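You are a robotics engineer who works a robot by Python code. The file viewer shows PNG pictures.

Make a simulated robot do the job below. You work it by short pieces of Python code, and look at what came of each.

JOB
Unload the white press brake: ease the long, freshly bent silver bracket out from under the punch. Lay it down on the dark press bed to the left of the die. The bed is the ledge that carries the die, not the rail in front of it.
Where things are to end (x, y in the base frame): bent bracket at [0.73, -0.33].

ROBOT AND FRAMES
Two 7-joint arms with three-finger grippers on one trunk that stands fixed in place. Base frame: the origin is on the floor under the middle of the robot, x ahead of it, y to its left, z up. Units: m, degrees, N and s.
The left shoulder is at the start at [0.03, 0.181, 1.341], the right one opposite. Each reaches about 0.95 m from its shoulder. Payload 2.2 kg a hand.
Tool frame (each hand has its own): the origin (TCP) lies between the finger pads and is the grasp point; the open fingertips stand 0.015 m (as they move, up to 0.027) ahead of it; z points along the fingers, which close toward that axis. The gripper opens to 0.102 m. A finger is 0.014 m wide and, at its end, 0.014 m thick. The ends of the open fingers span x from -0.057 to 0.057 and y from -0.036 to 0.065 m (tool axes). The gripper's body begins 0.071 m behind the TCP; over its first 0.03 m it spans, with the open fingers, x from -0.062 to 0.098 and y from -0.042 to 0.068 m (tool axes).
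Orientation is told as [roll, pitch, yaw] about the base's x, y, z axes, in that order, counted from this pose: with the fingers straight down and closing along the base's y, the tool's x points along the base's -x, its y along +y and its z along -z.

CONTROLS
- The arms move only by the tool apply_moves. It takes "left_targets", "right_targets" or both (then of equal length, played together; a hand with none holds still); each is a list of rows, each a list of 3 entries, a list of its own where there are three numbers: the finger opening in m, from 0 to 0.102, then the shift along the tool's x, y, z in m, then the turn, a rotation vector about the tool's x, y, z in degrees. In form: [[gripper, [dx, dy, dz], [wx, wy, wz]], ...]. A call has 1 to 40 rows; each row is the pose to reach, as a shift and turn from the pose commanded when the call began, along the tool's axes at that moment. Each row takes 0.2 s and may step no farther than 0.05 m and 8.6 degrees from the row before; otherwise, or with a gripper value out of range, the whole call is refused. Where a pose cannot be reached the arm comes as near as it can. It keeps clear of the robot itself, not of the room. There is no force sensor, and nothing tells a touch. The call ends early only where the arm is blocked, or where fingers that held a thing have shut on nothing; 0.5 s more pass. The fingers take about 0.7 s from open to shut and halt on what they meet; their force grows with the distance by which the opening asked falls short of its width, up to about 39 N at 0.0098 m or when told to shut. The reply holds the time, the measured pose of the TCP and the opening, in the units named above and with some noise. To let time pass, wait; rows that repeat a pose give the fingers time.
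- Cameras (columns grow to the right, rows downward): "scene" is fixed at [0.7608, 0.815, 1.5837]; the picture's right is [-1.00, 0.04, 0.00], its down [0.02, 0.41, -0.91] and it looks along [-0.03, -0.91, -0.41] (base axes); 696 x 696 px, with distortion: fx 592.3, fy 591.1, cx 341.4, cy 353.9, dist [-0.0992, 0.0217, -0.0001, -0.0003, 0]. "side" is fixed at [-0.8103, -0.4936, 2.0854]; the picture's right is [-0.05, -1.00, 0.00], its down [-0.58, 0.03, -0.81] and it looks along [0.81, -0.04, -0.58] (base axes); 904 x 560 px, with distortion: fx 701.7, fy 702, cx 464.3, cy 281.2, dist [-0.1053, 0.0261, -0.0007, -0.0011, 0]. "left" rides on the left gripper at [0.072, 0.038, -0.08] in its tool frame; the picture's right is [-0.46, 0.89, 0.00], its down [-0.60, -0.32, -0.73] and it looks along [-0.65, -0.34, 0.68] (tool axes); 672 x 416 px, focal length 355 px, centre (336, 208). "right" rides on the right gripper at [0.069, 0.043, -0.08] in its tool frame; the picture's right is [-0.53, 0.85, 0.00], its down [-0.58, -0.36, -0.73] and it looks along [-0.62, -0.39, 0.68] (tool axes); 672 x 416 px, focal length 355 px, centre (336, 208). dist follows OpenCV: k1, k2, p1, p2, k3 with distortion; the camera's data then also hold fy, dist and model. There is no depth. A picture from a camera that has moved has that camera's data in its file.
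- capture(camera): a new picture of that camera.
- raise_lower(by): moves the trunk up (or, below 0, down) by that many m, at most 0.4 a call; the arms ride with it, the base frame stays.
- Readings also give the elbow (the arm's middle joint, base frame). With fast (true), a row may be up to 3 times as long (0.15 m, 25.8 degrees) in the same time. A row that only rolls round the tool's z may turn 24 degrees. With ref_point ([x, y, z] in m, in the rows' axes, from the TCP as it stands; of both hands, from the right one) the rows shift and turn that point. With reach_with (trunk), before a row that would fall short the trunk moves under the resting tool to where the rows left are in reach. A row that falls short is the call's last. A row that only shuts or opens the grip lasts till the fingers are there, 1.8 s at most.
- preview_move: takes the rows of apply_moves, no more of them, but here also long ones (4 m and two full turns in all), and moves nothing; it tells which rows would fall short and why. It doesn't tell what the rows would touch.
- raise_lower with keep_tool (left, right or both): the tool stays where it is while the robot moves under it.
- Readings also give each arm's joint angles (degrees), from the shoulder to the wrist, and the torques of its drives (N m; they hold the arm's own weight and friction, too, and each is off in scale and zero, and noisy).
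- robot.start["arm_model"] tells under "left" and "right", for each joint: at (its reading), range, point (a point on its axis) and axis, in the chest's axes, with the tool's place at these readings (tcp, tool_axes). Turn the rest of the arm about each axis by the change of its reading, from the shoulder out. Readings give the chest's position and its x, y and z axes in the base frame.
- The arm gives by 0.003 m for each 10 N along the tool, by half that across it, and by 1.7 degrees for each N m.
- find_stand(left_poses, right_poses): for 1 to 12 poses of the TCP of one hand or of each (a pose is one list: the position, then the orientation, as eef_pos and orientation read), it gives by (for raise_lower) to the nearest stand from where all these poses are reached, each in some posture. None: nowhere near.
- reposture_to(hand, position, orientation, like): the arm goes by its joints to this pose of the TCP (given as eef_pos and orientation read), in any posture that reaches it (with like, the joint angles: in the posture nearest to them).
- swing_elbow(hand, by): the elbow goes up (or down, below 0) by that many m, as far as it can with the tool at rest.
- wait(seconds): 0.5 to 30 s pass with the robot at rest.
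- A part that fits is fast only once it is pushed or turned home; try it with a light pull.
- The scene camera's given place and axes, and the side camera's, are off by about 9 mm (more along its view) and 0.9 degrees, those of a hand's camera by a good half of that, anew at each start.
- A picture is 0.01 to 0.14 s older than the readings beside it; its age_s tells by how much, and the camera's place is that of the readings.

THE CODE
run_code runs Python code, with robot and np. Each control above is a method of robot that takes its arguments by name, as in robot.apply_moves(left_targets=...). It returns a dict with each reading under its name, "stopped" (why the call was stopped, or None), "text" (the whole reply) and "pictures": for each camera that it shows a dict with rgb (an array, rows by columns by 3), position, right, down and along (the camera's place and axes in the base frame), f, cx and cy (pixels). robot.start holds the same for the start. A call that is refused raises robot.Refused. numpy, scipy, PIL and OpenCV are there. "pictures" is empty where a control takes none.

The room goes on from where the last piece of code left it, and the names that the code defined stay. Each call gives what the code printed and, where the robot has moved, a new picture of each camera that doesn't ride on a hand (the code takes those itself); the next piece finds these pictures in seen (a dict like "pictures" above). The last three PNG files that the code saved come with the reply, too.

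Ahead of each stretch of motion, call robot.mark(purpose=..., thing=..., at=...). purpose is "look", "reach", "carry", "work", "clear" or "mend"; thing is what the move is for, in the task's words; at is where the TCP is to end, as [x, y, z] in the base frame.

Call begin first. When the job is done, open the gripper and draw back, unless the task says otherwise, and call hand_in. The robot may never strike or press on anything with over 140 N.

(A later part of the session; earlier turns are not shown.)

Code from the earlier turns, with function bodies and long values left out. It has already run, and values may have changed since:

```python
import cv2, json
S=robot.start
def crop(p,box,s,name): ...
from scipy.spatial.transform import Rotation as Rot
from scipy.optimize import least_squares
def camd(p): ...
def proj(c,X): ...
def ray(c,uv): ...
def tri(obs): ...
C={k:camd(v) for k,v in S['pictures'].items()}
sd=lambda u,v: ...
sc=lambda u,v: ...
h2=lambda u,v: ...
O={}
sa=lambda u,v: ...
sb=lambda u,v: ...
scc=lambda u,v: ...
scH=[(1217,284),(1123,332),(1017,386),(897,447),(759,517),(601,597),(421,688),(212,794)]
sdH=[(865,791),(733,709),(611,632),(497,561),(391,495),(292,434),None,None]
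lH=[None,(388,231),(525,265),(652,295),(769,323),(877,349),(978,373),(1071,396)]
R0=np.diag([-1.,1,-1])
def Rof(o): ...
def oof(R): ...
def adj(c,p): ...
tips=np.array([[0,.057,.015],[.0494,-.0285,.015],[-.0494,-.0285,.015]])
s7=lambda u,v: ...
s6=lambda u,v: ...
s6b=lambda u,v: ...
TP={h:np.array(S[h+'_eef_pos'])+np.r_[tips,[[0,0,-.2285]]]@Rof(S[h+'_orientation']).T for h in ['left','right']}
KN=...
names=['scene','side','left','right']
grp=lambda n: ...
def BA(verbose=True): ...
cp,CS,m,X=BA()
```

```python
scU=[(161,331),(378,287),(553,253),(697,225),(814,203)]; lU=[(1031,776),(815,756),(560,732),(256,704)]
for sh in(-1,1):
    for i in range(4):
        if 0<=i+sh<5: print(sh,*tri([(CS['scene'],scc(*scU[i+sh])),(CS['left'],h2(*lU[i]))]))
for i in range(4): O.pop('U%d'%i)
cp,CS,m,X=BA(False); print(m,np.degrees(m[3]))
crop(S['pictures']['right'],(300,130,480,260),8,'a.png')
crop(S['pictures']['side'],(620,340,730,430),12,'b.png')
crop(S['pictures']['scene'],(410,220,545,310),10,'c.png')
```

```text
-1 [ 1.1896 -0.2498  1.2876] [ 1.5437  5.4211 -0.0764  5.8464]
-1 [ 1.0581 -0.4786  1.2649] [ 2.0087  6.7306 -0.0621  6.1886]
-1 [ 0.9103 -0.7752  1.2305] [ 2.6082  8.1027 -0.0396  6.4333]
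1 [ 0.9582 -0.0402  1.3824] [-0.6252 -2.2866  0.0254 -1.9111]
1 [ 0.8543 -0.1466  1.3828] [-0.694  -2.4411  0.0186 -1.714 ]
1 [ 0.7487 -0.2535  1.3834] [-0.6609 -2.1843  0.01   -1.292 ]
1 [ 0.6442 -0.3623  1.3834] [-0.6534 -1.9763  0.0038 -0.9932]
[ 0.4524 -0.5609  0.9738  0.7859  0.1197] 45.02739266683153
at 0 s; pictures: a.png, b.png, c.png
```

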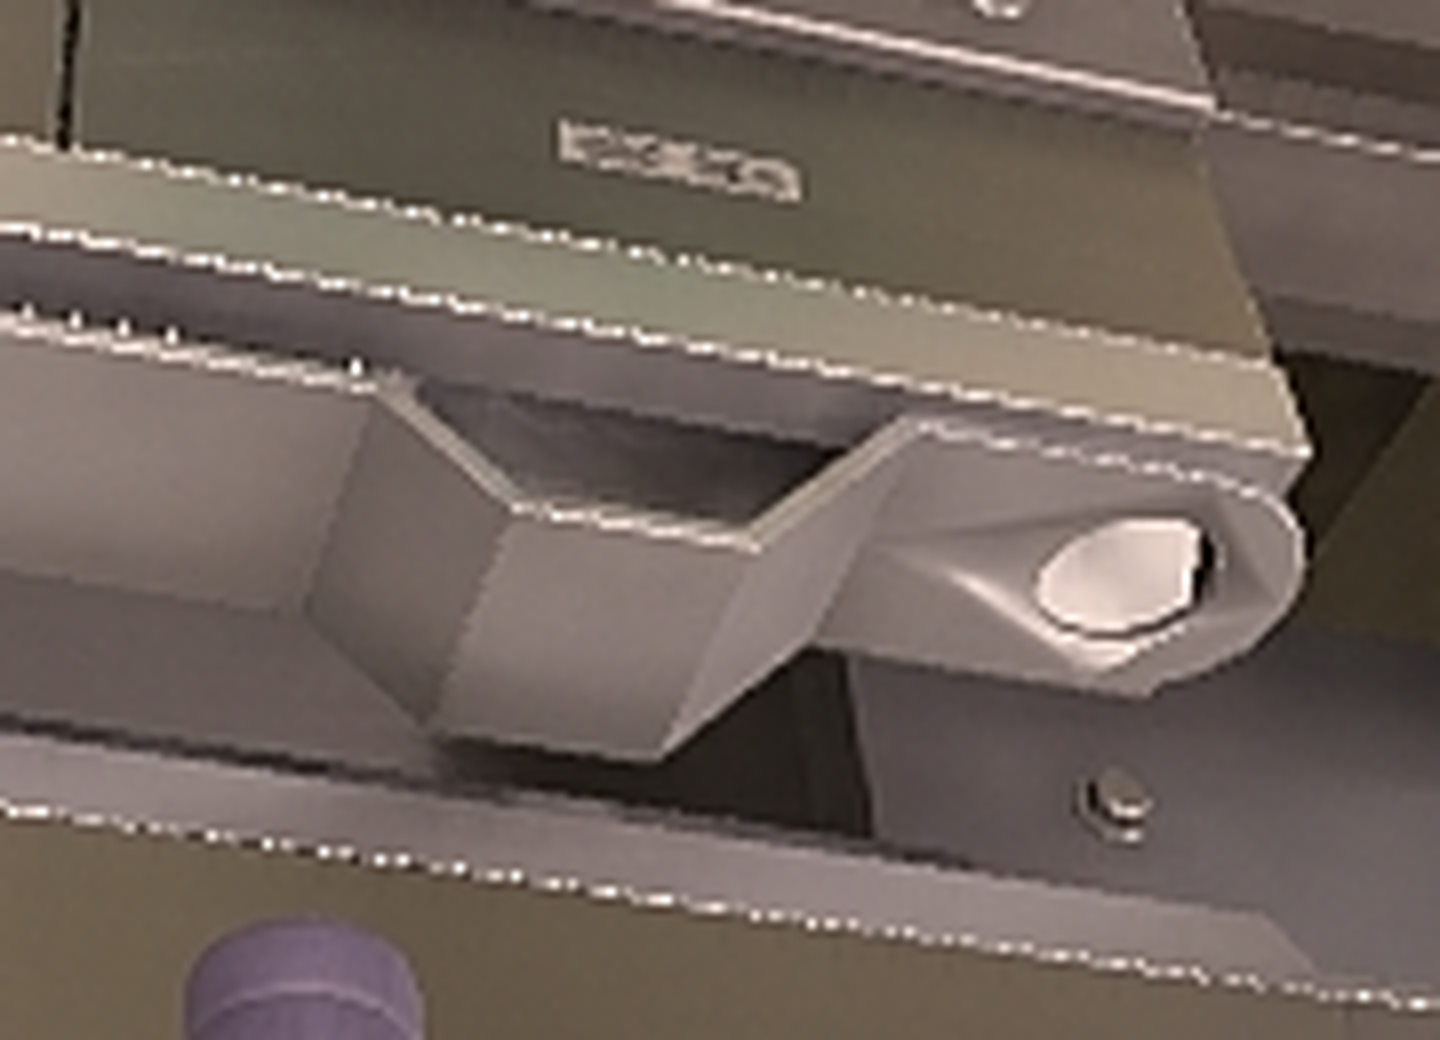

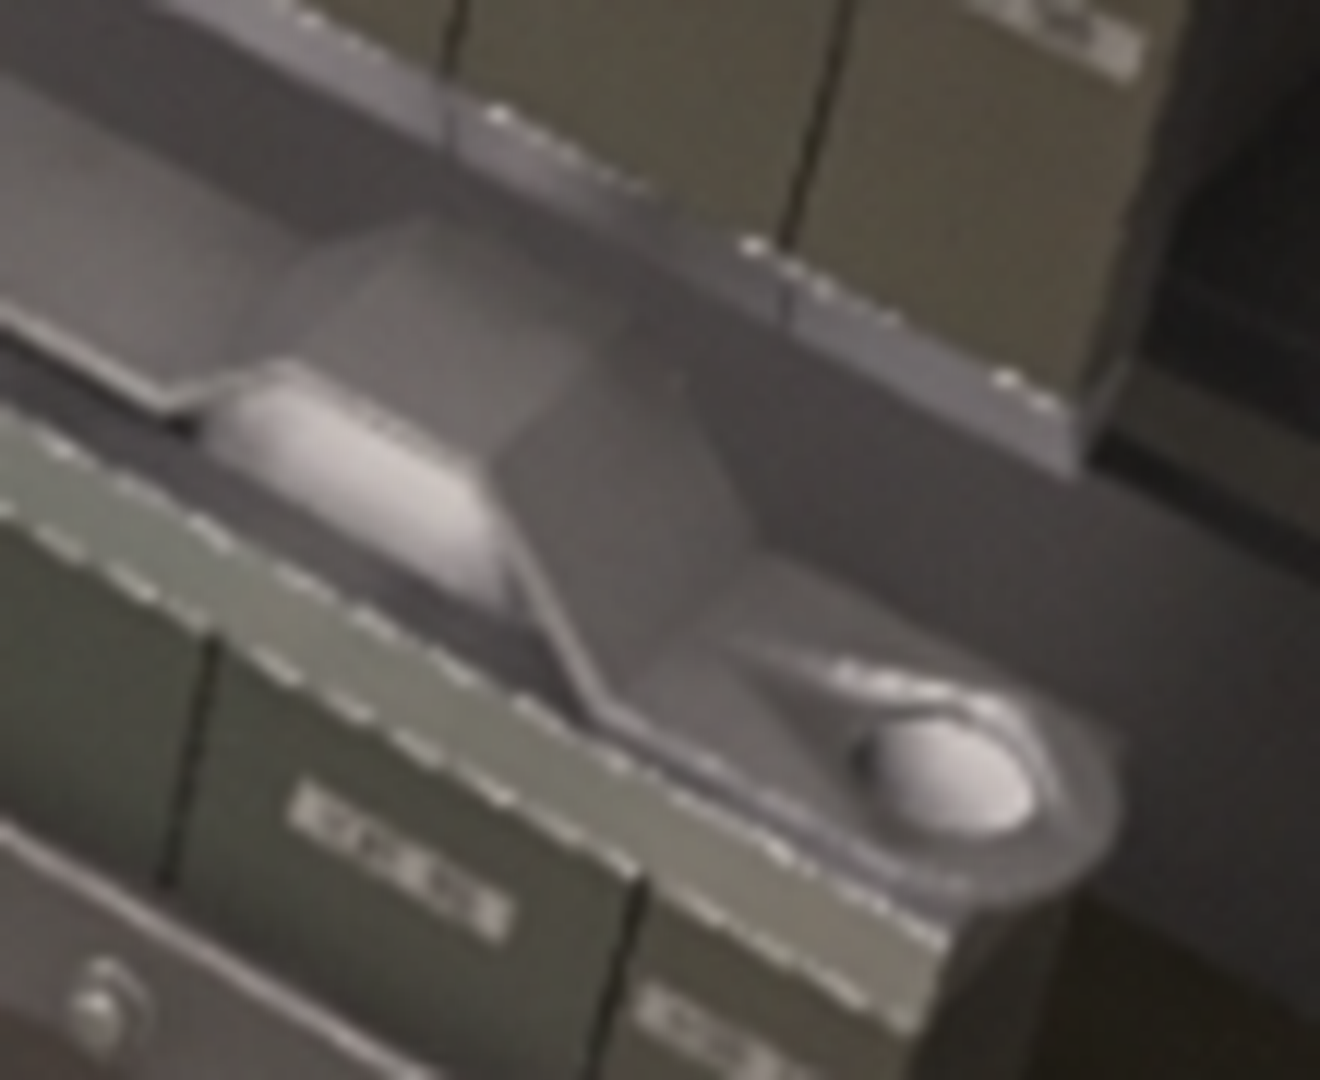

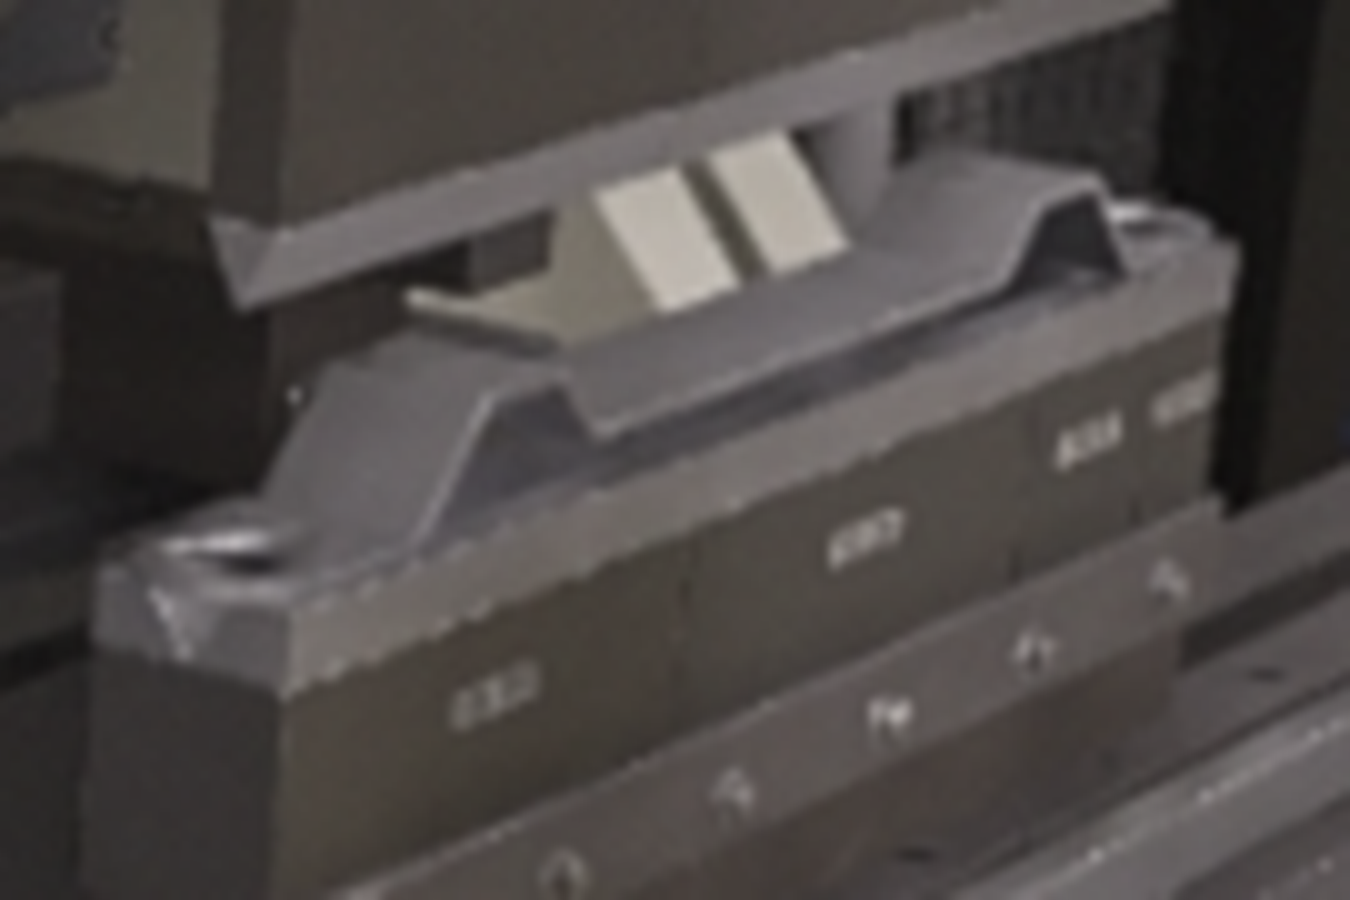

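```python
for i in range(4): O['U%d'%i]={'scene':scc(*scU[i+1]),'left':h2(*lU[i])}
cp,CS,m,X=BA(False); print(m,np.degrees(m[3]))
for n in names: print(n,cp[n][:3],np.degrees(cp[n][3:]))
def setframe():
    global eu,ev,ez,F,org
    eu=np.array([np.cos(m[3]),np.sin(m[3]),0]); ev=np.array([np.sin(m[3]),-np.cos(m[3]),0]); ez=np.array([0,0,1.])
    F=np.array([eu,ev,ez]); org=np.array([m[0],m[1],0])
setframe()
toP=lambda X:(np.asarray(X)-org)@F.T
toB=lambda P:np.asarray(P)@F+org
r8=lambda u,v:np.array([300+u/8,130+v/8]); s10=lambda u,v:np.array([410+u/10,220+v/10]); d12=lambda u,v:np.array([620+u/12,340+v/12])
Q={'Lhump f in':dict(right=r8(515,505),scene=s10(560,375)),'Lhump f out':dict(right=r8(755,545),scene=s10(492,395)),'Lhump b out':dict(right=r8(662,760),scene=s10(325,372)),
'Lweb f':dict(right=r8(375,385),scene=s10(603,432),side=sd(366,368)),'Lweb b':dict(right=r8(305,610),side=sd(424,325)),'Lfoot f':dict(right=r8(912,420),scene=s10(420,545),side=sd(248,318)),
'die LFT':dict(right=r8(1308,455),scene=s10(290,608),side=sd(151,278)),
'Rhump f in':dict(scene=s10(1045,200),side=d12(285,365)),'Rhump f out':dict(scene=s10(1095,180),side=d12(480,465)),'Rweb f':dict(scene=s10(1003,275),side=d12(168,405)),'Rfoot f':dict(scene=s10(1130,268),side=d12(598,705)),
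'die RFT':dict(scene=s10(1238,245),side=d12(948,940)),'punch tip L':dict(scene=s10(243,308),right=r8(1262,915)),'punch chamf L':dict(scene=s10(278,235),right=r8(1325,985)),
'seam':dict(right=h2(577,458),side=sd(489,287))}
for k,o in Q.items():
    P,r=tri([(CS[n],uv) for n,uv in o.items()]); print(k,toP(P),r.round(1))
for k in ['D0','D5','U0','U3','P0','P2','L0','L2','G0','G3']: print(k,toP(X[k]))
print('goal',toP([.73,-.33,0]),'shoulders',toP([.03,-.181,1.34]),toP([.03,.181,1.34]),'tcp',toP(S['right_eef_pos']),toP(S['left_eef_pos']))
def hit(c,uv,ax,val):
    d=F@ray(c,uv); o=toP(c['t']); return o+d*(val-o[ax])/d[ax]
crop(S['pictures']['scene'],(0,480,160,680),6,'a.png')
crop(S['pictures']['left'],(150,30,400,200),6,'b.png')
crop(S['pictures']['scene'],(0,160,160,300),7,'c.png')
```

```text
[ 0.4523 -0.5609  0.9741  0.786   0.1197] 45.03339462457936
scene [0.0029 0.0058 0.0047] [ 0.4551 -0.6846  0.1764]
side [-0.0027  0.002   0.0082] [0.2188 1.1165 0.8398]
left [ 0.0005 -0.0021  0.0154] [ 0.0985 -0.4135 -0.5859]
right [ 0.0044  0.0039 -0.0009] [ 0.1948 -0.0076  0.0972]
Lhump f in [-0.1399  0.0096  1.1622] [-0. -0. -0. -0.]
Lhump f out [-0.1045  0.0082  1.1639] [0.  0.  0.1 0.1]
Lhump b out [-0.1018  0.0584  1.1621] [-0.  -0.3 -0.3 -0.5]
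Lweb f [-0.1606  0.0078  1.1438] [-0.  -0.  -0.2 -0.3 -0.1  0.2]
Lweb b [-0.1592  0.0593  1.1419] [-0.1  0.3 -0.3  0.5]
Lfoot f [-0.0755  0.0089  1.1305] [-0.5  0.3 -0.2 -0.1 -1.   0.3]
die LFT [-0.0108  0.0039  1.1283] [-0.1  0.2  0.3  0.4 -0.2 -0.2]
Rhump f in [-0.4095  0.0089  1.1629] [-0.1 -0.2 -0.1  0.1]
Rhump f out [-0.4447  0.0105  1.1627] [-0.2 -0.2 -0.1  0.2]
Rweb f [-0.3908  0.0094  1.1426] [ 0.1  0.2  0.  -0.1]
Rfoot f [-0.4737  0.0089  1.1307] [-0.1 -0.1 -0.   0.1]
die RFT [-0.5392  0.0046  1.1274] [-0.2 -0.3 -0.1  0.2]
punch tip L [-0.0218  0.0324  1.1985] [-0.1 -0.2  0.  -0.1]
punch chamf L [-0.0218  0.0231  1.2178] [ 0.1  0.1 -0.   0.1]
seam [-0.2197  0.0251  1.2179] [-0.   0.4 -0.3  0.8]
D0 [-0.0497 -0.0077  1.0267]
D5 [-0.4986 -0.0074  1.027 ]
U0 [ 0.7277 -0.006   1.3802]
U3 [ 0.2792 -0.0059  1.3802]
P0 [-0.0598  0.0047  1.3406]
P2 [-0.2598  0.0045  1.3398]
L0 [-0.1199  0.022   1.2875]
L2 [-0.1103  0.003   1.083 ]
G0 [0.6586 0.3402 0.8997]
G3 [0.1601 0.3391 0.9002]
goal [0.3596 0.0333 0.    ] shoulders [-0.0297 -0.5673  1.34  ] [ 0.2264 -0.8231  1.34  ] tcp [-0.2198 -0.1829  1.3674] [ 0.3868 -0.3297  1.4474]
at 0 s; pictures: a.png, b.png, c.png
```

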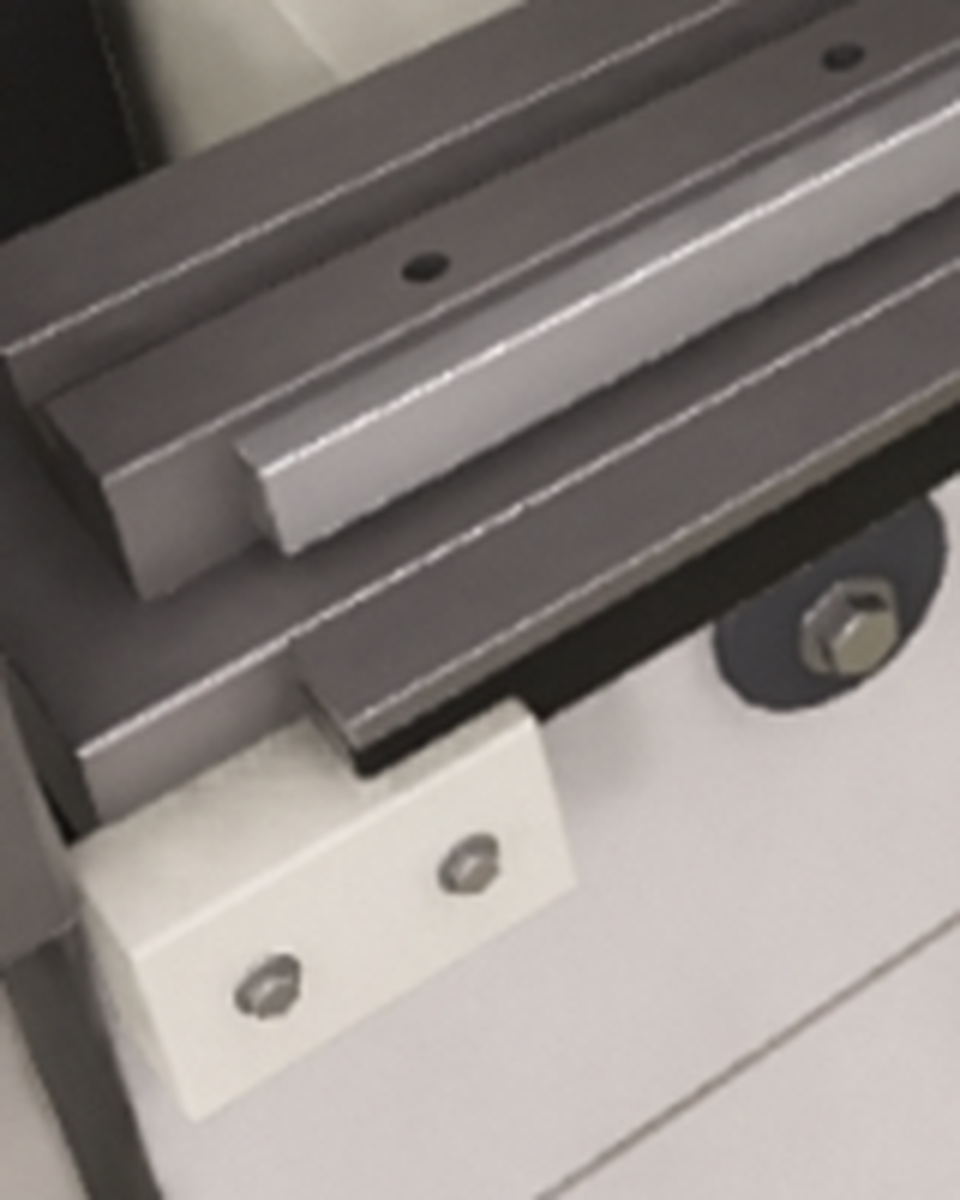

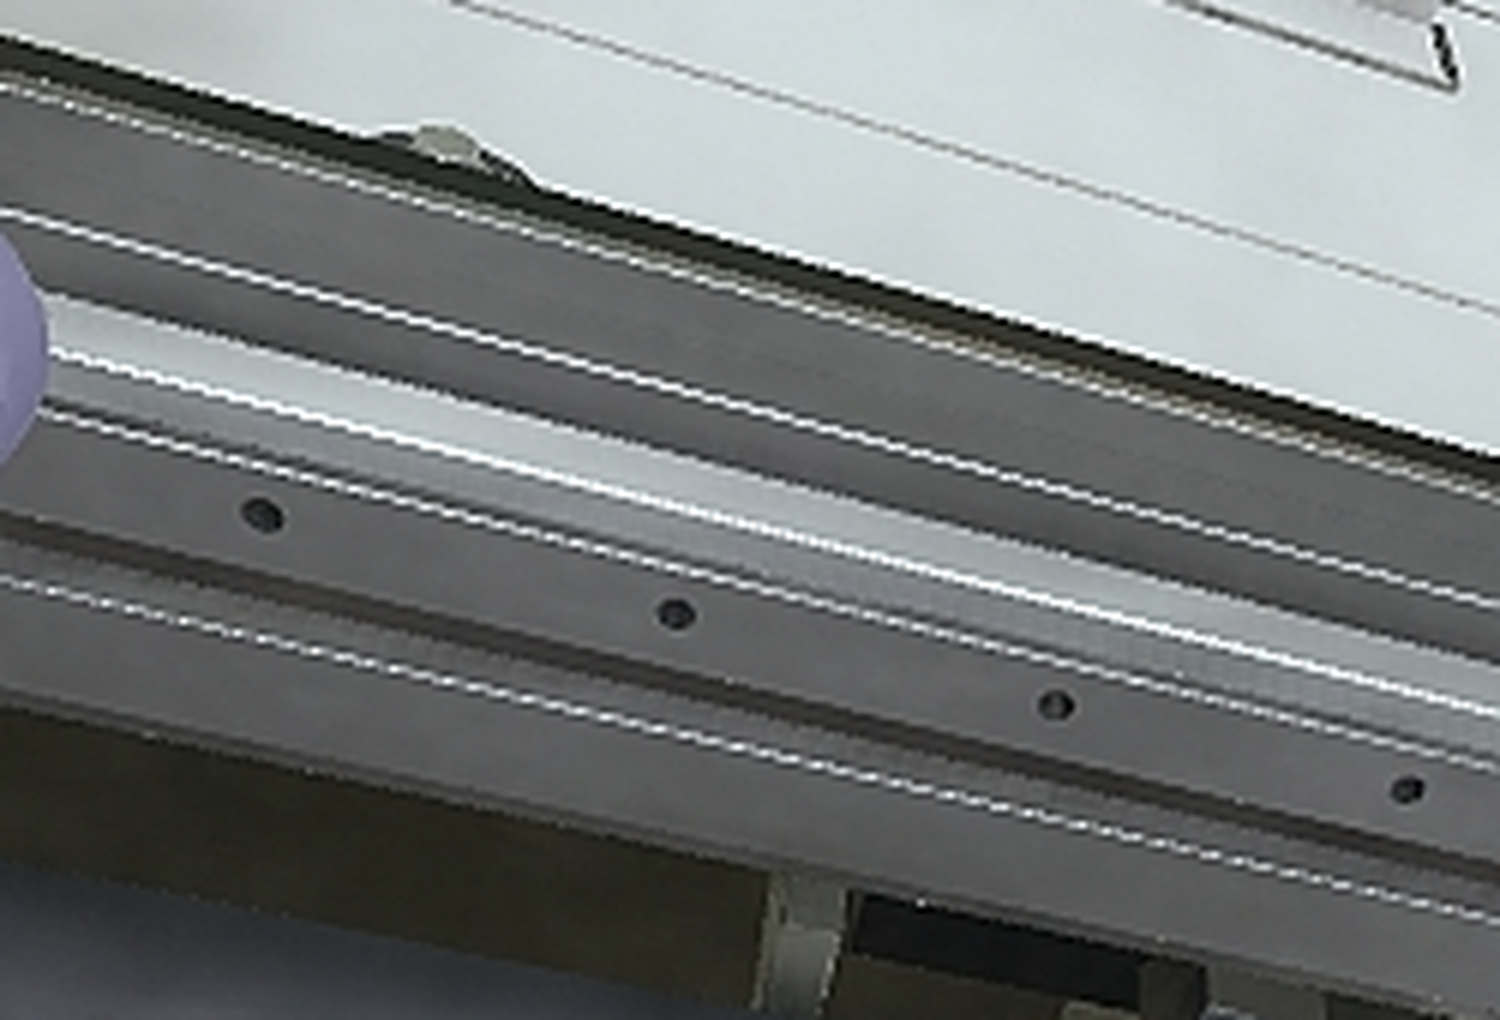

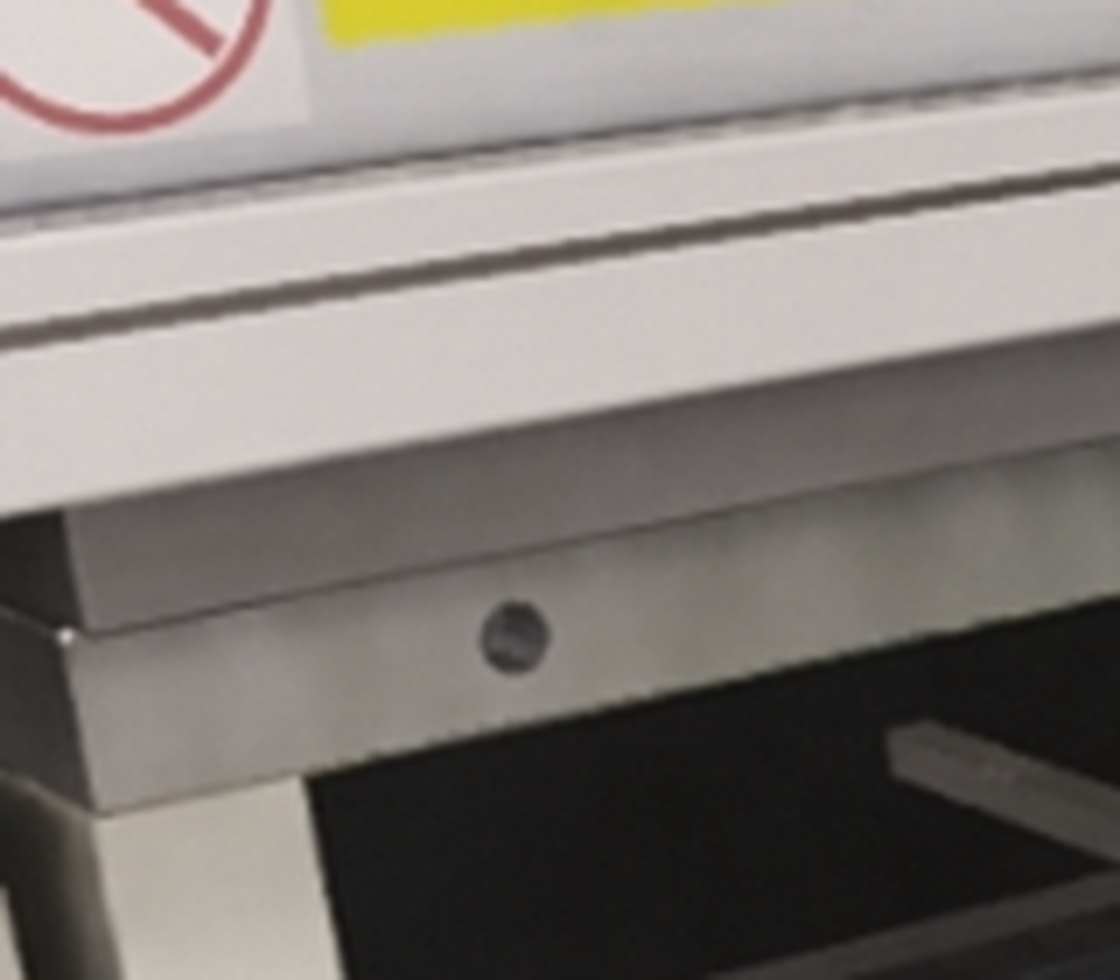

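```python
a6=lambda u,v:np.array([u/6,480+v/6]); l6=lambda u,v:np.array([150+u/6,30+v/6]); c7=lambda u,v:np.array([u/7,160+v/7])
zb=m[2]
for nm,uv in dict(front=(105,480),slotf=(45,405),slotb=(5,355),back=(170,162)).items(): print(nm,hit(CS['scene'],a6(*uv),2,zb))
for nm,uv in dict(front=(700,570),slotf=(660,660),slotb=(650,722),back=(620,835)).items(): print(nm,hit(CS['left'],l6(*uv),2,zb))
def edge(obs):
    A=np.zeros((2,2));b=np.zeros(2)
    for n,uv in obs.items():
        d=(F@ray(CS[n],uv))[1:]; d/=np.linalg.norm(d); o=toP(CS[n]['t'])[1:]; M=np.eye(2)-np.outer(d,d);A+=M;b+=M@o
    return np.linalg.solve(A,b)
u_end=hit(CS['scene'],a6(105,480),2,zb)[0]
print('bed bottom',hit(CS['scene'],a6(145,598),0,u_end))
vf=hit(CS['scene'],a6(105,480),2,zb)[1]
rr=hit(CS['scene'],a6(238,438),1,vf);print('rail',rr,hit(CS['scene'],a6(265,470),0,rr[0]),hit(CS['scene'],a6(288,553),0,rr[0]))
print('rail top',edge(dict(scene=a6(265,470),side=sb(600,672))))
print('shelf',edge(dict(scene=a6(350,730),side=sb(500,738))))
print('beam low edge',hit(CS['scene'],c7(105,815),1,-.006))
print('white low',edge(dict(scene=c7(500,432),side=sd(900,200))))
print('white line',edge(dict(scene=c7(500,265),side=sd(900,137))))
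print('sign',toP(tri([(CS['scene'],scc(508,65)),(CS['side'],np.array([293,69]))])[0]))
print({n:toP(CS[n]['t']) for n in CS})
print('die back',hit(CS['scene'],s10(98,565),2,1.128),hit(CS['side'],d12(1125,735),2,1.128))
print('V',hit(CS['scene'],s10(145,585),0,-.0108),hit(CS['scene'],s10(187,660),0,-.0108),hit(CS['scene'],s10(232,600),0,-.0108),hit(CS['right'],r8(640,410),2,1.128))
print('tip',hit(CS['right'],r8(1303,560),2,1.13),hit(CS['side'],d12(1090,860),2,1.13))
```

```text
front [ 1.0457 -0.0172  0.9741]
slotf [1.0462 0.0186 0.9741]
slotb [1.0466 0.0435 0.9741]
back [0.9869 0.088  0.9741]
front [ 0.3636 -0.0174  0.9741]
slotf [0.357  0.0186 0.9741]
slotb [0.3574 0.0434 0.9741]
back [0.3546 0.0932 0.9741]
bed bottom [ 1.0457 -0.0181  0.9368]
rail [ 1.0151 -0.0172  0.9669] [ 1.0151 -0.0328  0.9672] [ 1.0151 -0.0308  0.939 ]
rail top [-0.0174  0.9543]
shelf [-0.1041  0.9482]
beam low edge [ 0.9551 -0.006   1.3641]
white low [-0.0428  1.4253]
white line [-0.0426  1.4533]
sign [ 0.619  -0.018   1.5146]
{'scene': array([ 1.1881, -0.7549,  1.5764]), 'right': array([-0.2341, -0.2615,  1.4502]), 'left': array([ 0.368 , -0.3981,  1.5156]), 'side': array([-0.839 , -0.9386,  2.079 ])}
die back [-0.0097  0.062   1.128 ] [-0.5384  0.0638  1.128 ]
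V [-0.0108  0.0482  1.1255] [-0.0108  0.0341  1.1089] [-0.0108  0.022   1.1274] [-0.1156  0.0177  1.128 ]
tip [-0.0015  0.0239  1.13  ] [-0.5481  0.0331  1.13  ]
at 0 s; pictures: none, as the robot has not moved
```

```python
def Rg(psi,pitch=0):
    psi=np.radians(psi);p=np.radians(pitch)
    h=np.cos(psi)*ev+np.sin(psi)*eu
    z=np.cos(p)*h-np.sin(p)*ez; a=np.cos(p)*ez+np.sin(p)*h; b=np.cross(z,a)
    c,s=np.cos(np.pi/6),.5
    return np.c_[c*a-s*b,s*a+c*b,z]
pose=lambda P,R:[float(x) for x in np.r_[toB(P),oof(R)]]
for pl,pr in [(0,0),(-10,0),(-20,0),(-15,-10)]:
    L=[pose(p,Rg(pl)) for p in [(-.122,.018,1.164),(-.122,-.06,1.178),(.2,-.06,1.12),(.513,.018,1.01)]]
    Rr=[pose(p,Rg(pr)) for p in [(-.428,.018,1.164),(-.428,-.06,1.178),(-.106,-.06,1.12),(.207,.018,1.01)]]
    print(pl,pr,robot.find_stand(left_poses=L,right_poses=Rr)['text'])
    print('  pick only',robot.find_stand(left_poses=L[:1],right_poses=Rr[:1])['text'])
```

```text
0 0 by: None
  pick only by: None
-10 0 by: None
  pick only by: None
-20 0 by: None
  pick only by: -0.1
-15 -10 by: None
  pick only by: -0.1
at 0 s; pictures: scene, side
```

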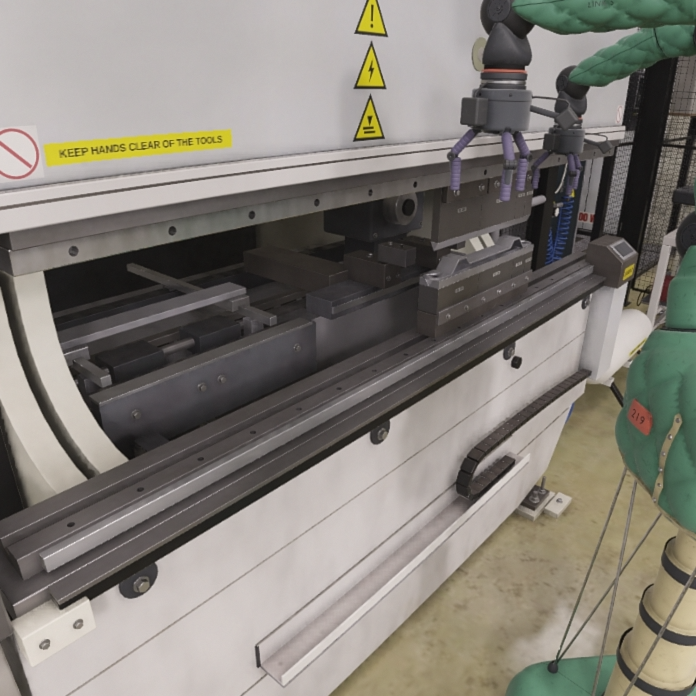

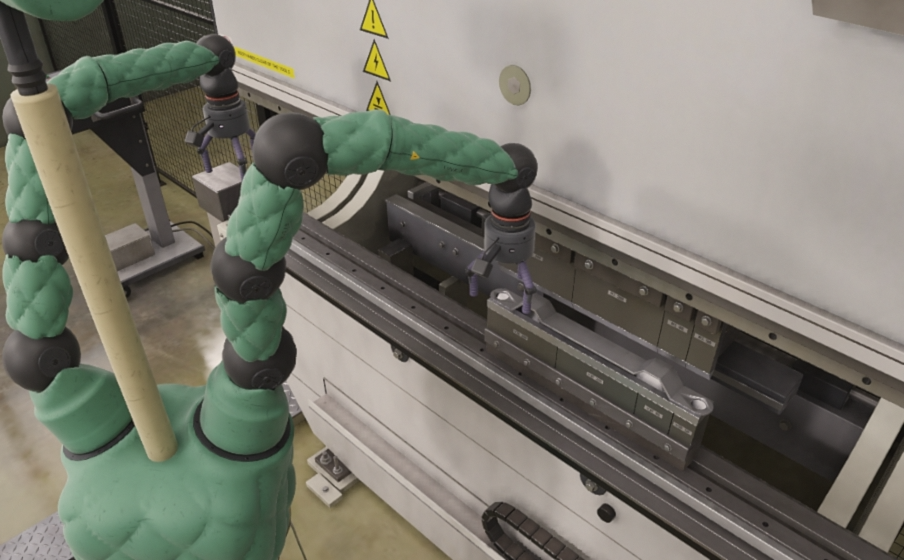

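```python
for pl in (-8,-10,-12,-15,-20):
    print('L',pl,[robot.find_stand(left_poses=[pose(p,Rg(pl))])['text'] for p in [(-.122,.012,1.164),(-.122,-.06,1.178),(.2,-.06,1.12),(.49,.012,1.01),(.513,.012,1.01)]])
for pr in (0,-15):
    print('R',pr,[robot.find_stand(right_poses=[pose(p,Rg(pr))])['text'] for p in [(-.428,.018,1.164),(-.428,-.06,1.178),(-.106,-.06,1.12),(0,-.06,1.12),(.207,.018,1.01)]])
AM=S['arm_model']; ch0=np.array(S['chest position']); CA=np.array(S['chest axes']).T
def fk(h,q,dz=0):
    a=AM[h]; R=np.eye(3); t=np.zeros(3); pts=[]
    for i in range(7):
        p=np.array(a['point'][i]); ax=np.array(a['axis'][i]); ax=ax/np.linalg.norm(ax)
        pts.append(R@p+t)
        Ri=cv2.Rodrigues(ax*np.radians(q[i]-a['at'][i]))[0]
        t=t+R@(p-Ri@p); R=R@Ri
    pts.append(R@np.array(a['tcp'])+t)
    return np.array(pts)@CA.T+ch0+[0,0,dz], CA@R@np.array(a['tool_axes']).T
for h in('left','right'):
    P,R=fk(h,S[h+'_joint angles']); print(P[-1],oof(R),S[h+'_eef_pos'])
```

```text
L -8 ['by: -0.2', 'by: -0.1', 'by: 0.0', 'by: -0.3', 'by: -0.3']
L -10 ['by: -0.1', 'by: -0.1', 'by: 0.0', 'by: -0.3', 'by: None']
L -12 ['by: -0.1', 'by: -0.1', 'by: 0.0', 'by: -0.3', 'by: None']
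L -15 ['by: -0.1', 'by: -0.1', 'by: 0.0', 'by: None', 'by: None']
L -20 ['by: -0.1', 'by: -0.1', 'by: -0.1', 'by: None', 'by: None']
R 0 ['by: 0.0', 'by: 0.0', 'by: 0.0', 'by: 0.0', 'by: 0.0']
R -15 ['by: 0.0', 'by: 0.0', 'by: 0.0', 'by: 0.0', 'by: 0.0']
[ 0.4901 -0.0514  1.4506] [ 0.0225 -0.0209  0.    ] [0.4924, -0.0542, 1.4474]
[ 0.164  -0.5863  1.3705] [0.0107 0.0012 0.0393] [0.1676, -0.5872, 1.3674]
at 0 s; pictures: scene, side
```

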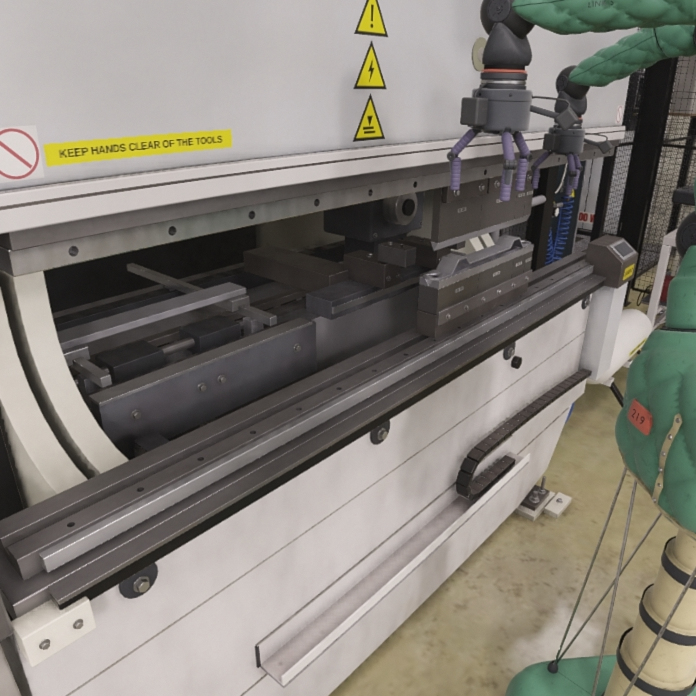

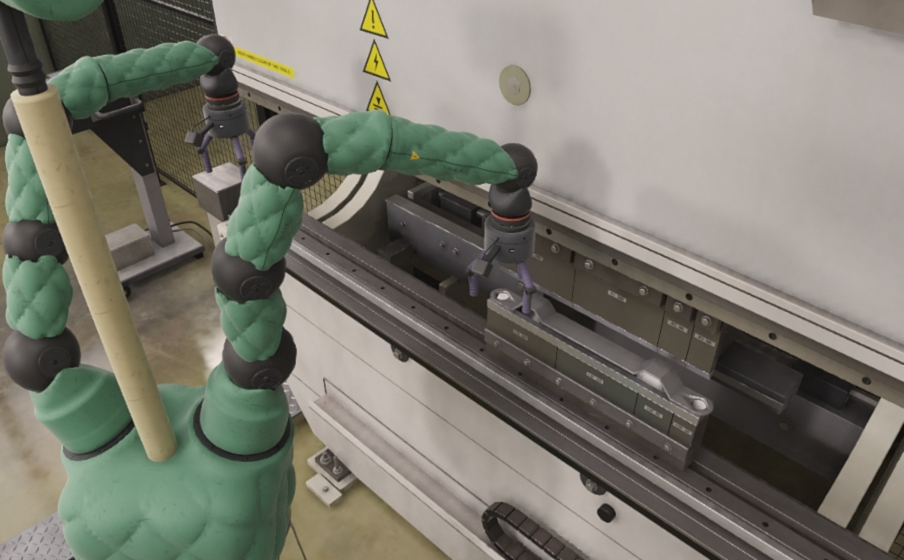

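```python
def Rr_(psi,roll,pitch=0): return Rg(psi,pitch)@Rot.from_euler('z',roll,degrees=True).as_matrix()
def ik(h,Pb,R,q0,dz,w=1e-4,lim=False):
    def f(q):
        P,Rq=fk(h,q,dz); return np.r_[P[-1]-Pb,.2*Rot.from_matrix(Rq@R.T).as_rotvec(),w*np.radians(q-q0)]
    rg=np.array(AM[h]['range'])
    if not lim: rg[4]=rg[6]=[-720,720]
    r=least_squares(f,np.clip(q0,rg[:,0]+.1,rg[:,1]-.1),bounds=(rg[:,0],rg[:,1])); return r.x,np.linalg.norm(r.fun[:6])
pathL=[(-.115,-.06,1.164),(-.122,.015,1.164),(-.122,-.06,1.178),(0,-.06,1.178),(.1,-.06,1.178),(.2,-.06,1.178),(.3,-.06,1.178),(.45,-.04,1.178),(.513,.015,1.178)]
for h,du,psi in(('left',0,-4),('right',-.306,0)):
  for dz in(-.1,-.17,-.24):
    print(h,dz); q=np.array([-70,60,0,50,30,-30,-150.]) if h=='left' else np.array([90,30,0,90,-50,-60,150.])
    for p in pathL:
        q,e=ik(h,toB(np.array(p)+[du,0,0]),Rr_(psi,0),q,dz); print('  ',p,q.round(0),round(e,4),toP(fk(h,q,dz)[0][3]).round(2))
```

```text
left -0.1
   (-0.115, -0.06, 1.164) [ -75.   75.   16.   60.   35.  -51. -180.] 0.0 [ 0.06 -0.52  1.37]
   (-0.122, 0.015, 1.164) [ -72.   93.    5.   39.   41.  -38. -191.] 0.0 [ 0.06 -0.49  1.29]
   (-0.122, -0.06, 1.178) [ -76.   72.   23.   55.   38.  -49. -183.] 0.0 [ 0.06 -0.53  1.37]
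   (0, -0.06, 1.178) [ -64.   58.   32.   64.   21.  -51. -172.] 0.0 [ 0.14 -0.52  1.4 ]
   (0.1, -0.06, 1.178) [ -54.   53.   33.   72.    8.  -53. -167.] 0.0 [ 0.21 -0.52  1.42]
   (0.2, -0.06, 1.178) [ -43.   49.   32.   75.   -6.  -52. -161.] 0.0 [ 0.28 -0.53  1.42]
   (0.3, -0.06, 1.178) [ -32.   48.   31.   74.  -20.  -49. -154.] 0.0 [ 0.34 -0.54  1.42]
   (0.45, -0.04, 1.178) [ -18.   55.   23.   62.  -43.  -43. -137.] 0.0 [ 0.41 -0.55  1.38]
   (0.513, 0.015, 1.178) [ -16.   73.    9.   44.  -61.  -35. -117.] 0.0 [ 0.42 -0.51  1.31]
left -0.17
   (-0.115, -0.06, 1.164) [ -75.   69.   14.   63.   39.  -47. -184.] 0.0 [ 0.07 -0.54  1.34]
   (-0.122, 0.015, 1.164) [ -73.   87.    2.   43.   46.  -35. -196.] 0.0 [ 0.06 -0.5   1.27]
   (-0.122, -0.06, 1.178) [ -76.   73.    4.   69.   40.  -46. -186.] 0.0 [ 0.07 -0.54  1.35]
   (0, -0.06, 1.178) [ -65.   61.   11.   80.   23.  -49. -175.] 0.0 [ 0.15 -0.53  1.39]
   (0.1, -0.06, 1.178) [ -55.   56.   11.   88.   10.  -50. -168.] 0.0 [ 0.21 -0.53  1.4 ]
   (0.2, -0.06, 1.178) [ -44.   52.   11.   91.   -3.  -49. -162.] 0.0 [ 0.28 -0.54  1.41]
   (0.3, -0.06, 1.178) [ -34.   51.   10.   89.  -18.  -46. -154.] 0.0 [ 0.34 -0.55  1.4 ]
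   (0.45, -0.04, 1.178) [ -21.   57.    5.   76.  -43.  -39. -135.] 0.0 [ 0.41 -0.56  1.36]
   (0.513, 0.015, 1.178) [ -18.   72.   -3.   54.  -63.  -32. -113.] 0.0 [ 0.42 -0.52  1.29]
left -0.24
   (-0.115, -0.06, 1.164) [ -76.   65.   10.   65.   44.  -42. -191.] 0.0 [ 0.08 -0.55  1.31]
   (-0.122, 0.015, 1.164) [ -73.   84.   -1.   44.   54.  -32. -205.] 0.0 [ 0.07 -0.51  1.23]
   (-0.122, -0.06, 1.178) [ -77.   67.    4.   67.   46.  -41. -193.] 0.0 [ 0.07 -0.55  1.31]
   (0, -0.06, 1.178) [ -66.   57.    6.   82.   28.  -43. -179.] 0.0 [ 0.15 -0.56  1.35]
   (0.1, -0.06, 1.178) [ -57.   52.    6.   90.   13.  -43. -171.] 0.0 [ 0.22 -0.56  1.37]
   (0.2, -0.06, 1.178) [ -46.   48.    5.   93.   -1.  -41. -163.] 0.0 [ 0.28 -0.57  1.37]
   (0.3, -0.06, 1.178) [ -36.   47.    5.   91.  -17.  -39. -153.] 0.0 [ 0.33 -0.58  1.37]
   (0.45, -0.04, 1.178) [ -23.   53.    1.   77.  -46.  -33. -129.] 0.0 [ 0.4  -0.58  1.33]
   (0.513, 0.015, 1.178) [ -20.   69.   -6.   54.  -71.  -28. -102.] 0.0 [ 0.41 -0.53  1.25]
right -0.1
   (-0.115, -0.06, 1.164) [100.  23.  10. 102. -56. -78. 172.] 0.0 [-0.27 -0.38  1.46]
   (-0.122, 0.015, 1.164) [ 93.  28.   8.  92. -52. -70. 176.] 0.0 [-0.26 -0.35  1.44]
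   (-0.122, -0.06, 1.178) [100.  20.  13. 100. -57. -77. 175.] 0.0 [-0.26 -0.39  1.47]
   (0, -0.06, 1.178) [ 90.   8.  22. 113. -46. -78. 162.] 0.0 [-0.21 -0.39  1.5 ]
   (0.1, -0.06, 1.178) [ 77.  -1.  31. 119. -34. -79. 152.] 0.0 [-0.17 -0.39  1.51]
   (0.2, -0.06, 1.178) [ 61.  -5.  37. 123. -17. -81. 143.] 0.0 [-0.14 -0.38  1.51]
   (0.3, -0.06, 1.178) [ 42.  -2.  39. 124.   1. -84. 135.] 0.0 [-0.09 -0.36  1.51]
   (0.45, -0.04, 1.178) [ 17.  10.  38. 112.  25. -86. 127.] 0.0 [-0.   -0.33  1.49]
   (0.513, 0.015, 1.178) [ 13.  20.  33.  99.  29. -80. 122.] 0.0 [ 0.03 -0.31  1.47]
right -0.17
   (-0.115, -0.06, 1.164) [100.  17.   5. 106. -58. -75. 179.] 0.0 [-0.24 -0.4   1.44]
   (-0.122, 0.015, 1.164) [ 94.  23.   3.  96. -55. -67. 181.] 0.0 [-0.24 -0.37  1.41]
   (-0.122, -0.06, 1.178) [101.  14.   8. 103. -59. -74. 181.] 0.0 [-0.23 -0.41  1.44]
   (0, -0.06, 1.178) [ 90.   2.  14. 119. -48. -72. 168.] 0.0 [-0.18 -0.42  1.47]
   (0.1, -0.06, 1.178) [ 76.  -7.  21. 127. -34. -71. 157.] 0.0 [-0.15 -0.43  1.49]
   (0.2, -0.06, 1.178) [ 58. -13.  28. 130. -16. -70. 145.] 0.0 [-0.12 -0.44  1.49]
   (0.3, -0.06, 1.178) [ 38. -11.  31. 130.   5. -74. 133.] 0.0 [-0.1  -0.42  1.48]
   (0.45, -0.04, 1.178) [ 13.   4.  30. 119.  29. -79. 122.] 0.0 [-0.03 -0.36  1.46]
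   (0.513, 0.015, 1.178) [ 10.  15.  26. 105.  33. -75. 117.] 0.0 [ 0.01 -0.33  1.44]
right -0.24
   (-0.115, -0.06, 1.164) [101.  13.  -3. 110. -60. -71. 186.] 0.0 [-0.21 -0.42  1.4 ]
   (-0.122, 0.015, 1.164) [ 94.  20.  -6. 100. -58. -62. 188.] 0.0 [-0.22 -0.39  1.38]
   (-0.122, -0.06, 1.178) [101.  13.  -5. 109. -61. -70. 189.] 0.0 [-0.2  -0.42  1.41]
   (0, -0.06, 1.178) [ 90.  -5.  10. 120. -51. -66. 177.] 0.0 [-0.14 -0.45  1.44]
   (0.1, -0.06, 1.178) [ 75. -18.  20. 126. -37. -60. 164.] 0.0 [-0.11 -0.49  1.45]
   (0.2, -0.06, 1.178) [ 56. -24.  25. 130. -14. -57. 147.] 0.0 [-0.11 -0.51  1.45]
   (0.3, -0.06, 1.178) [ 34. -22.  28. 130.  11. -61. 128.] 0.0 [-0.12 -0.49  1.44]
   (0.45, -0.04, 1.178) [ 10.  -5.  27. 119.  35. -71. 114.] 0.0 [-0.06 -0.41  1.42]
   (0.513, 0.015, 1.178) [  7.   8.  24. 105.  38. -69. 110.] 0.0 [-0.01 -0.37  1.4 ]
at 0 s; pictures: none, as the robot has not moved
```

```python
print('table edge',edge(dict(scene=a6(500,520),left=l6(700,390))),hit(CS['scene'],a6(500,520),2,.937),hit(CS['left'],l6(700,390),2,.937),hit(CS['side'],sb(600,692),2,.937),hit(CS['right'],h2(700,113),2,.937))
print('strip edge',hit(CS['scene'],a6(350,730),2,.937),hit(CS['left'],l6(700,277),2,.937),hit(CS['right'],h2(700,52),2,.937))
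def rows(cur,path):
    P0,Rc=cur
    return [[float(g),(Rc.T@(np.asarray(P)-P0)).tolist(),Rot.from_matrix(Rc.T@R).as_rotvec(degrees=True).tolist()] for P,R,g in path]
cur={h:(np.array(S[h+'_eef_pos']),Rof(S[h+'_orientation'])) for h in('left','right')}
def ortho(R):
    U,_,V=np.linalg.svd(R);return U@V
def jpath(h,q0,q1,dz,c0,c1,n,g0,g1):
    out=[];Pa,Ra=fk(h,q0,dz);Pb,Rb=fk(h,q1,dz)
    for i in range(1,n+1):
        s=i/n; s=.5*s+.5*(3*s*s-2*s**3)
        P,R=fk(h,q0+(q1-q0)*s,dz)
        out.append((P[-1]+(1-s)*(c0[0]-Pa[-1])+s*(c1[0]-Pb[-1]),ortho(R) if i<n else c1[1],g0+(g1-g0)*s))
    return out
RL=Rr_(-5,120);RR=Rr_(0,-120)
up=np.array([0,0,.15])
JP={}
for h,du,R,qg in(('left',0,RL,[-75,69,5,63,39,-47,56]),('right',-.306,RR,[100,17,5,106,-58,-75,59])):
    tgt=toB(np.array([-.122+du,-.07,1.164])+up)
    q1,e=ik(h,tgt,R,np.array(qg,float),0,lim=True);print(h,q1,e)
    JP[h]=jpath(h,np.array(S[h+'_joint angles']),q1,0,cur[h],(tgt,R),24,.1,.026)
    print(np.array([np.r_[toP(p[0]),F@p[1][:,2]] for p in JP[h]])[::2].round(3))
    JP[h]+=[(toB(np.array(p)+[du,0,0]+up),R,.026) for p in pathL[1:]]
r=robot.preview_move(left_targets=rows(cur['left'],JP['left']),right_targets=rows(cur['right'],JP['right']))
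print(r)
```

```text
table edge [-0.0522  0.9344] [ 0.9724 -0.055   0.937 ] [ 0.3533 -0.0537  0.937 ] [ 0.3526 -0.0178  0.937 ] [-0.1643 -0.043   0.937 ]
strip edge [ 1.0283 -0.0925  0.937 ] [ 0.3477 -0.0887  0.937 ] [-0.1747 -0.0838  0.937 ]
left [-75.9716  71.7366  10.2442  67.9271  36.5154 -49.0605  58.7787] 1.1772719027571494e-08
[[ 0.373 -0.312  1.442 -0.014  0.044 -0.999]
 [ 0.334 -0.268  1.428 -0.058  0.153 -0.987]
 [ 0.283 -0.219  1.414 -0.12   0.282 -0.952]
 [ 0.22  -0.168  1.402 -0.195  0.416 -0.888]
 [ 0.152 -0.123  1.392 -0.267  0.545 -0.795]
 [ 0.085 -0.087  1.384 -0.323  0.661 -0.677]
 [ 0.024 -0.061  1.376 -0.349  0.762 -0.546]
 [-0.027 -0.047  1.366 -0.34   0.844 -0.415]
 [-0.066 -0.042  1.355 -0.301  0.908 -0.293]
 [-0.093 -0.045  1.342 -0.241  0.953 -0.185]
 [-0.11  -0.054  1.329 -0.174  0.98  -0.096]
 [-0.119 -0.065  1.318 -0.112  0.993 -0.027]]
right [101.4615  18.7995   6.1149 105.5709 -58.0138 -76.6627  57.1949] 5.033954837793882e-09
[[-0.232 -0.174  1.361 -0.034  0.033 -0.999]
 [-0.265 -0.152  1.347 -0.121  0.116 -0.986]
 [-0.305 -0.127  1.333 -0.222  0.219 -0.95 ]
 [-0.347 -0.101  1.322 -0.32   0.336 -0.886]
 [-0.387 -0.077  1.315 -0.396  0.461 -0.794]
 [-0.419 -0.056  1.311 -0.434  0.589 -0.681]
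 [-0.44  -0.041  1.309 -0.426  0.712 -0.558]
 [-0.451 -0.032  1.308 -0.376  0.819 -0.435]
 [-0.452 -0.032  1.308 -0.294  0.902 -0.316]
 [-0.447 -0.039  1.309 -0.199  0.958 -0.207]
 [-0.439 -0.05   1.311 -0.106  0.988 -0.111]
 [-0.431 -0.064  1.313 -0.029  0.999 -0.031]]
{'stopped': None, 'text': 'every row is in reach', 'every row is in reach': '', 'pictures': {}}
at 0 s; pictures: scene, side
```

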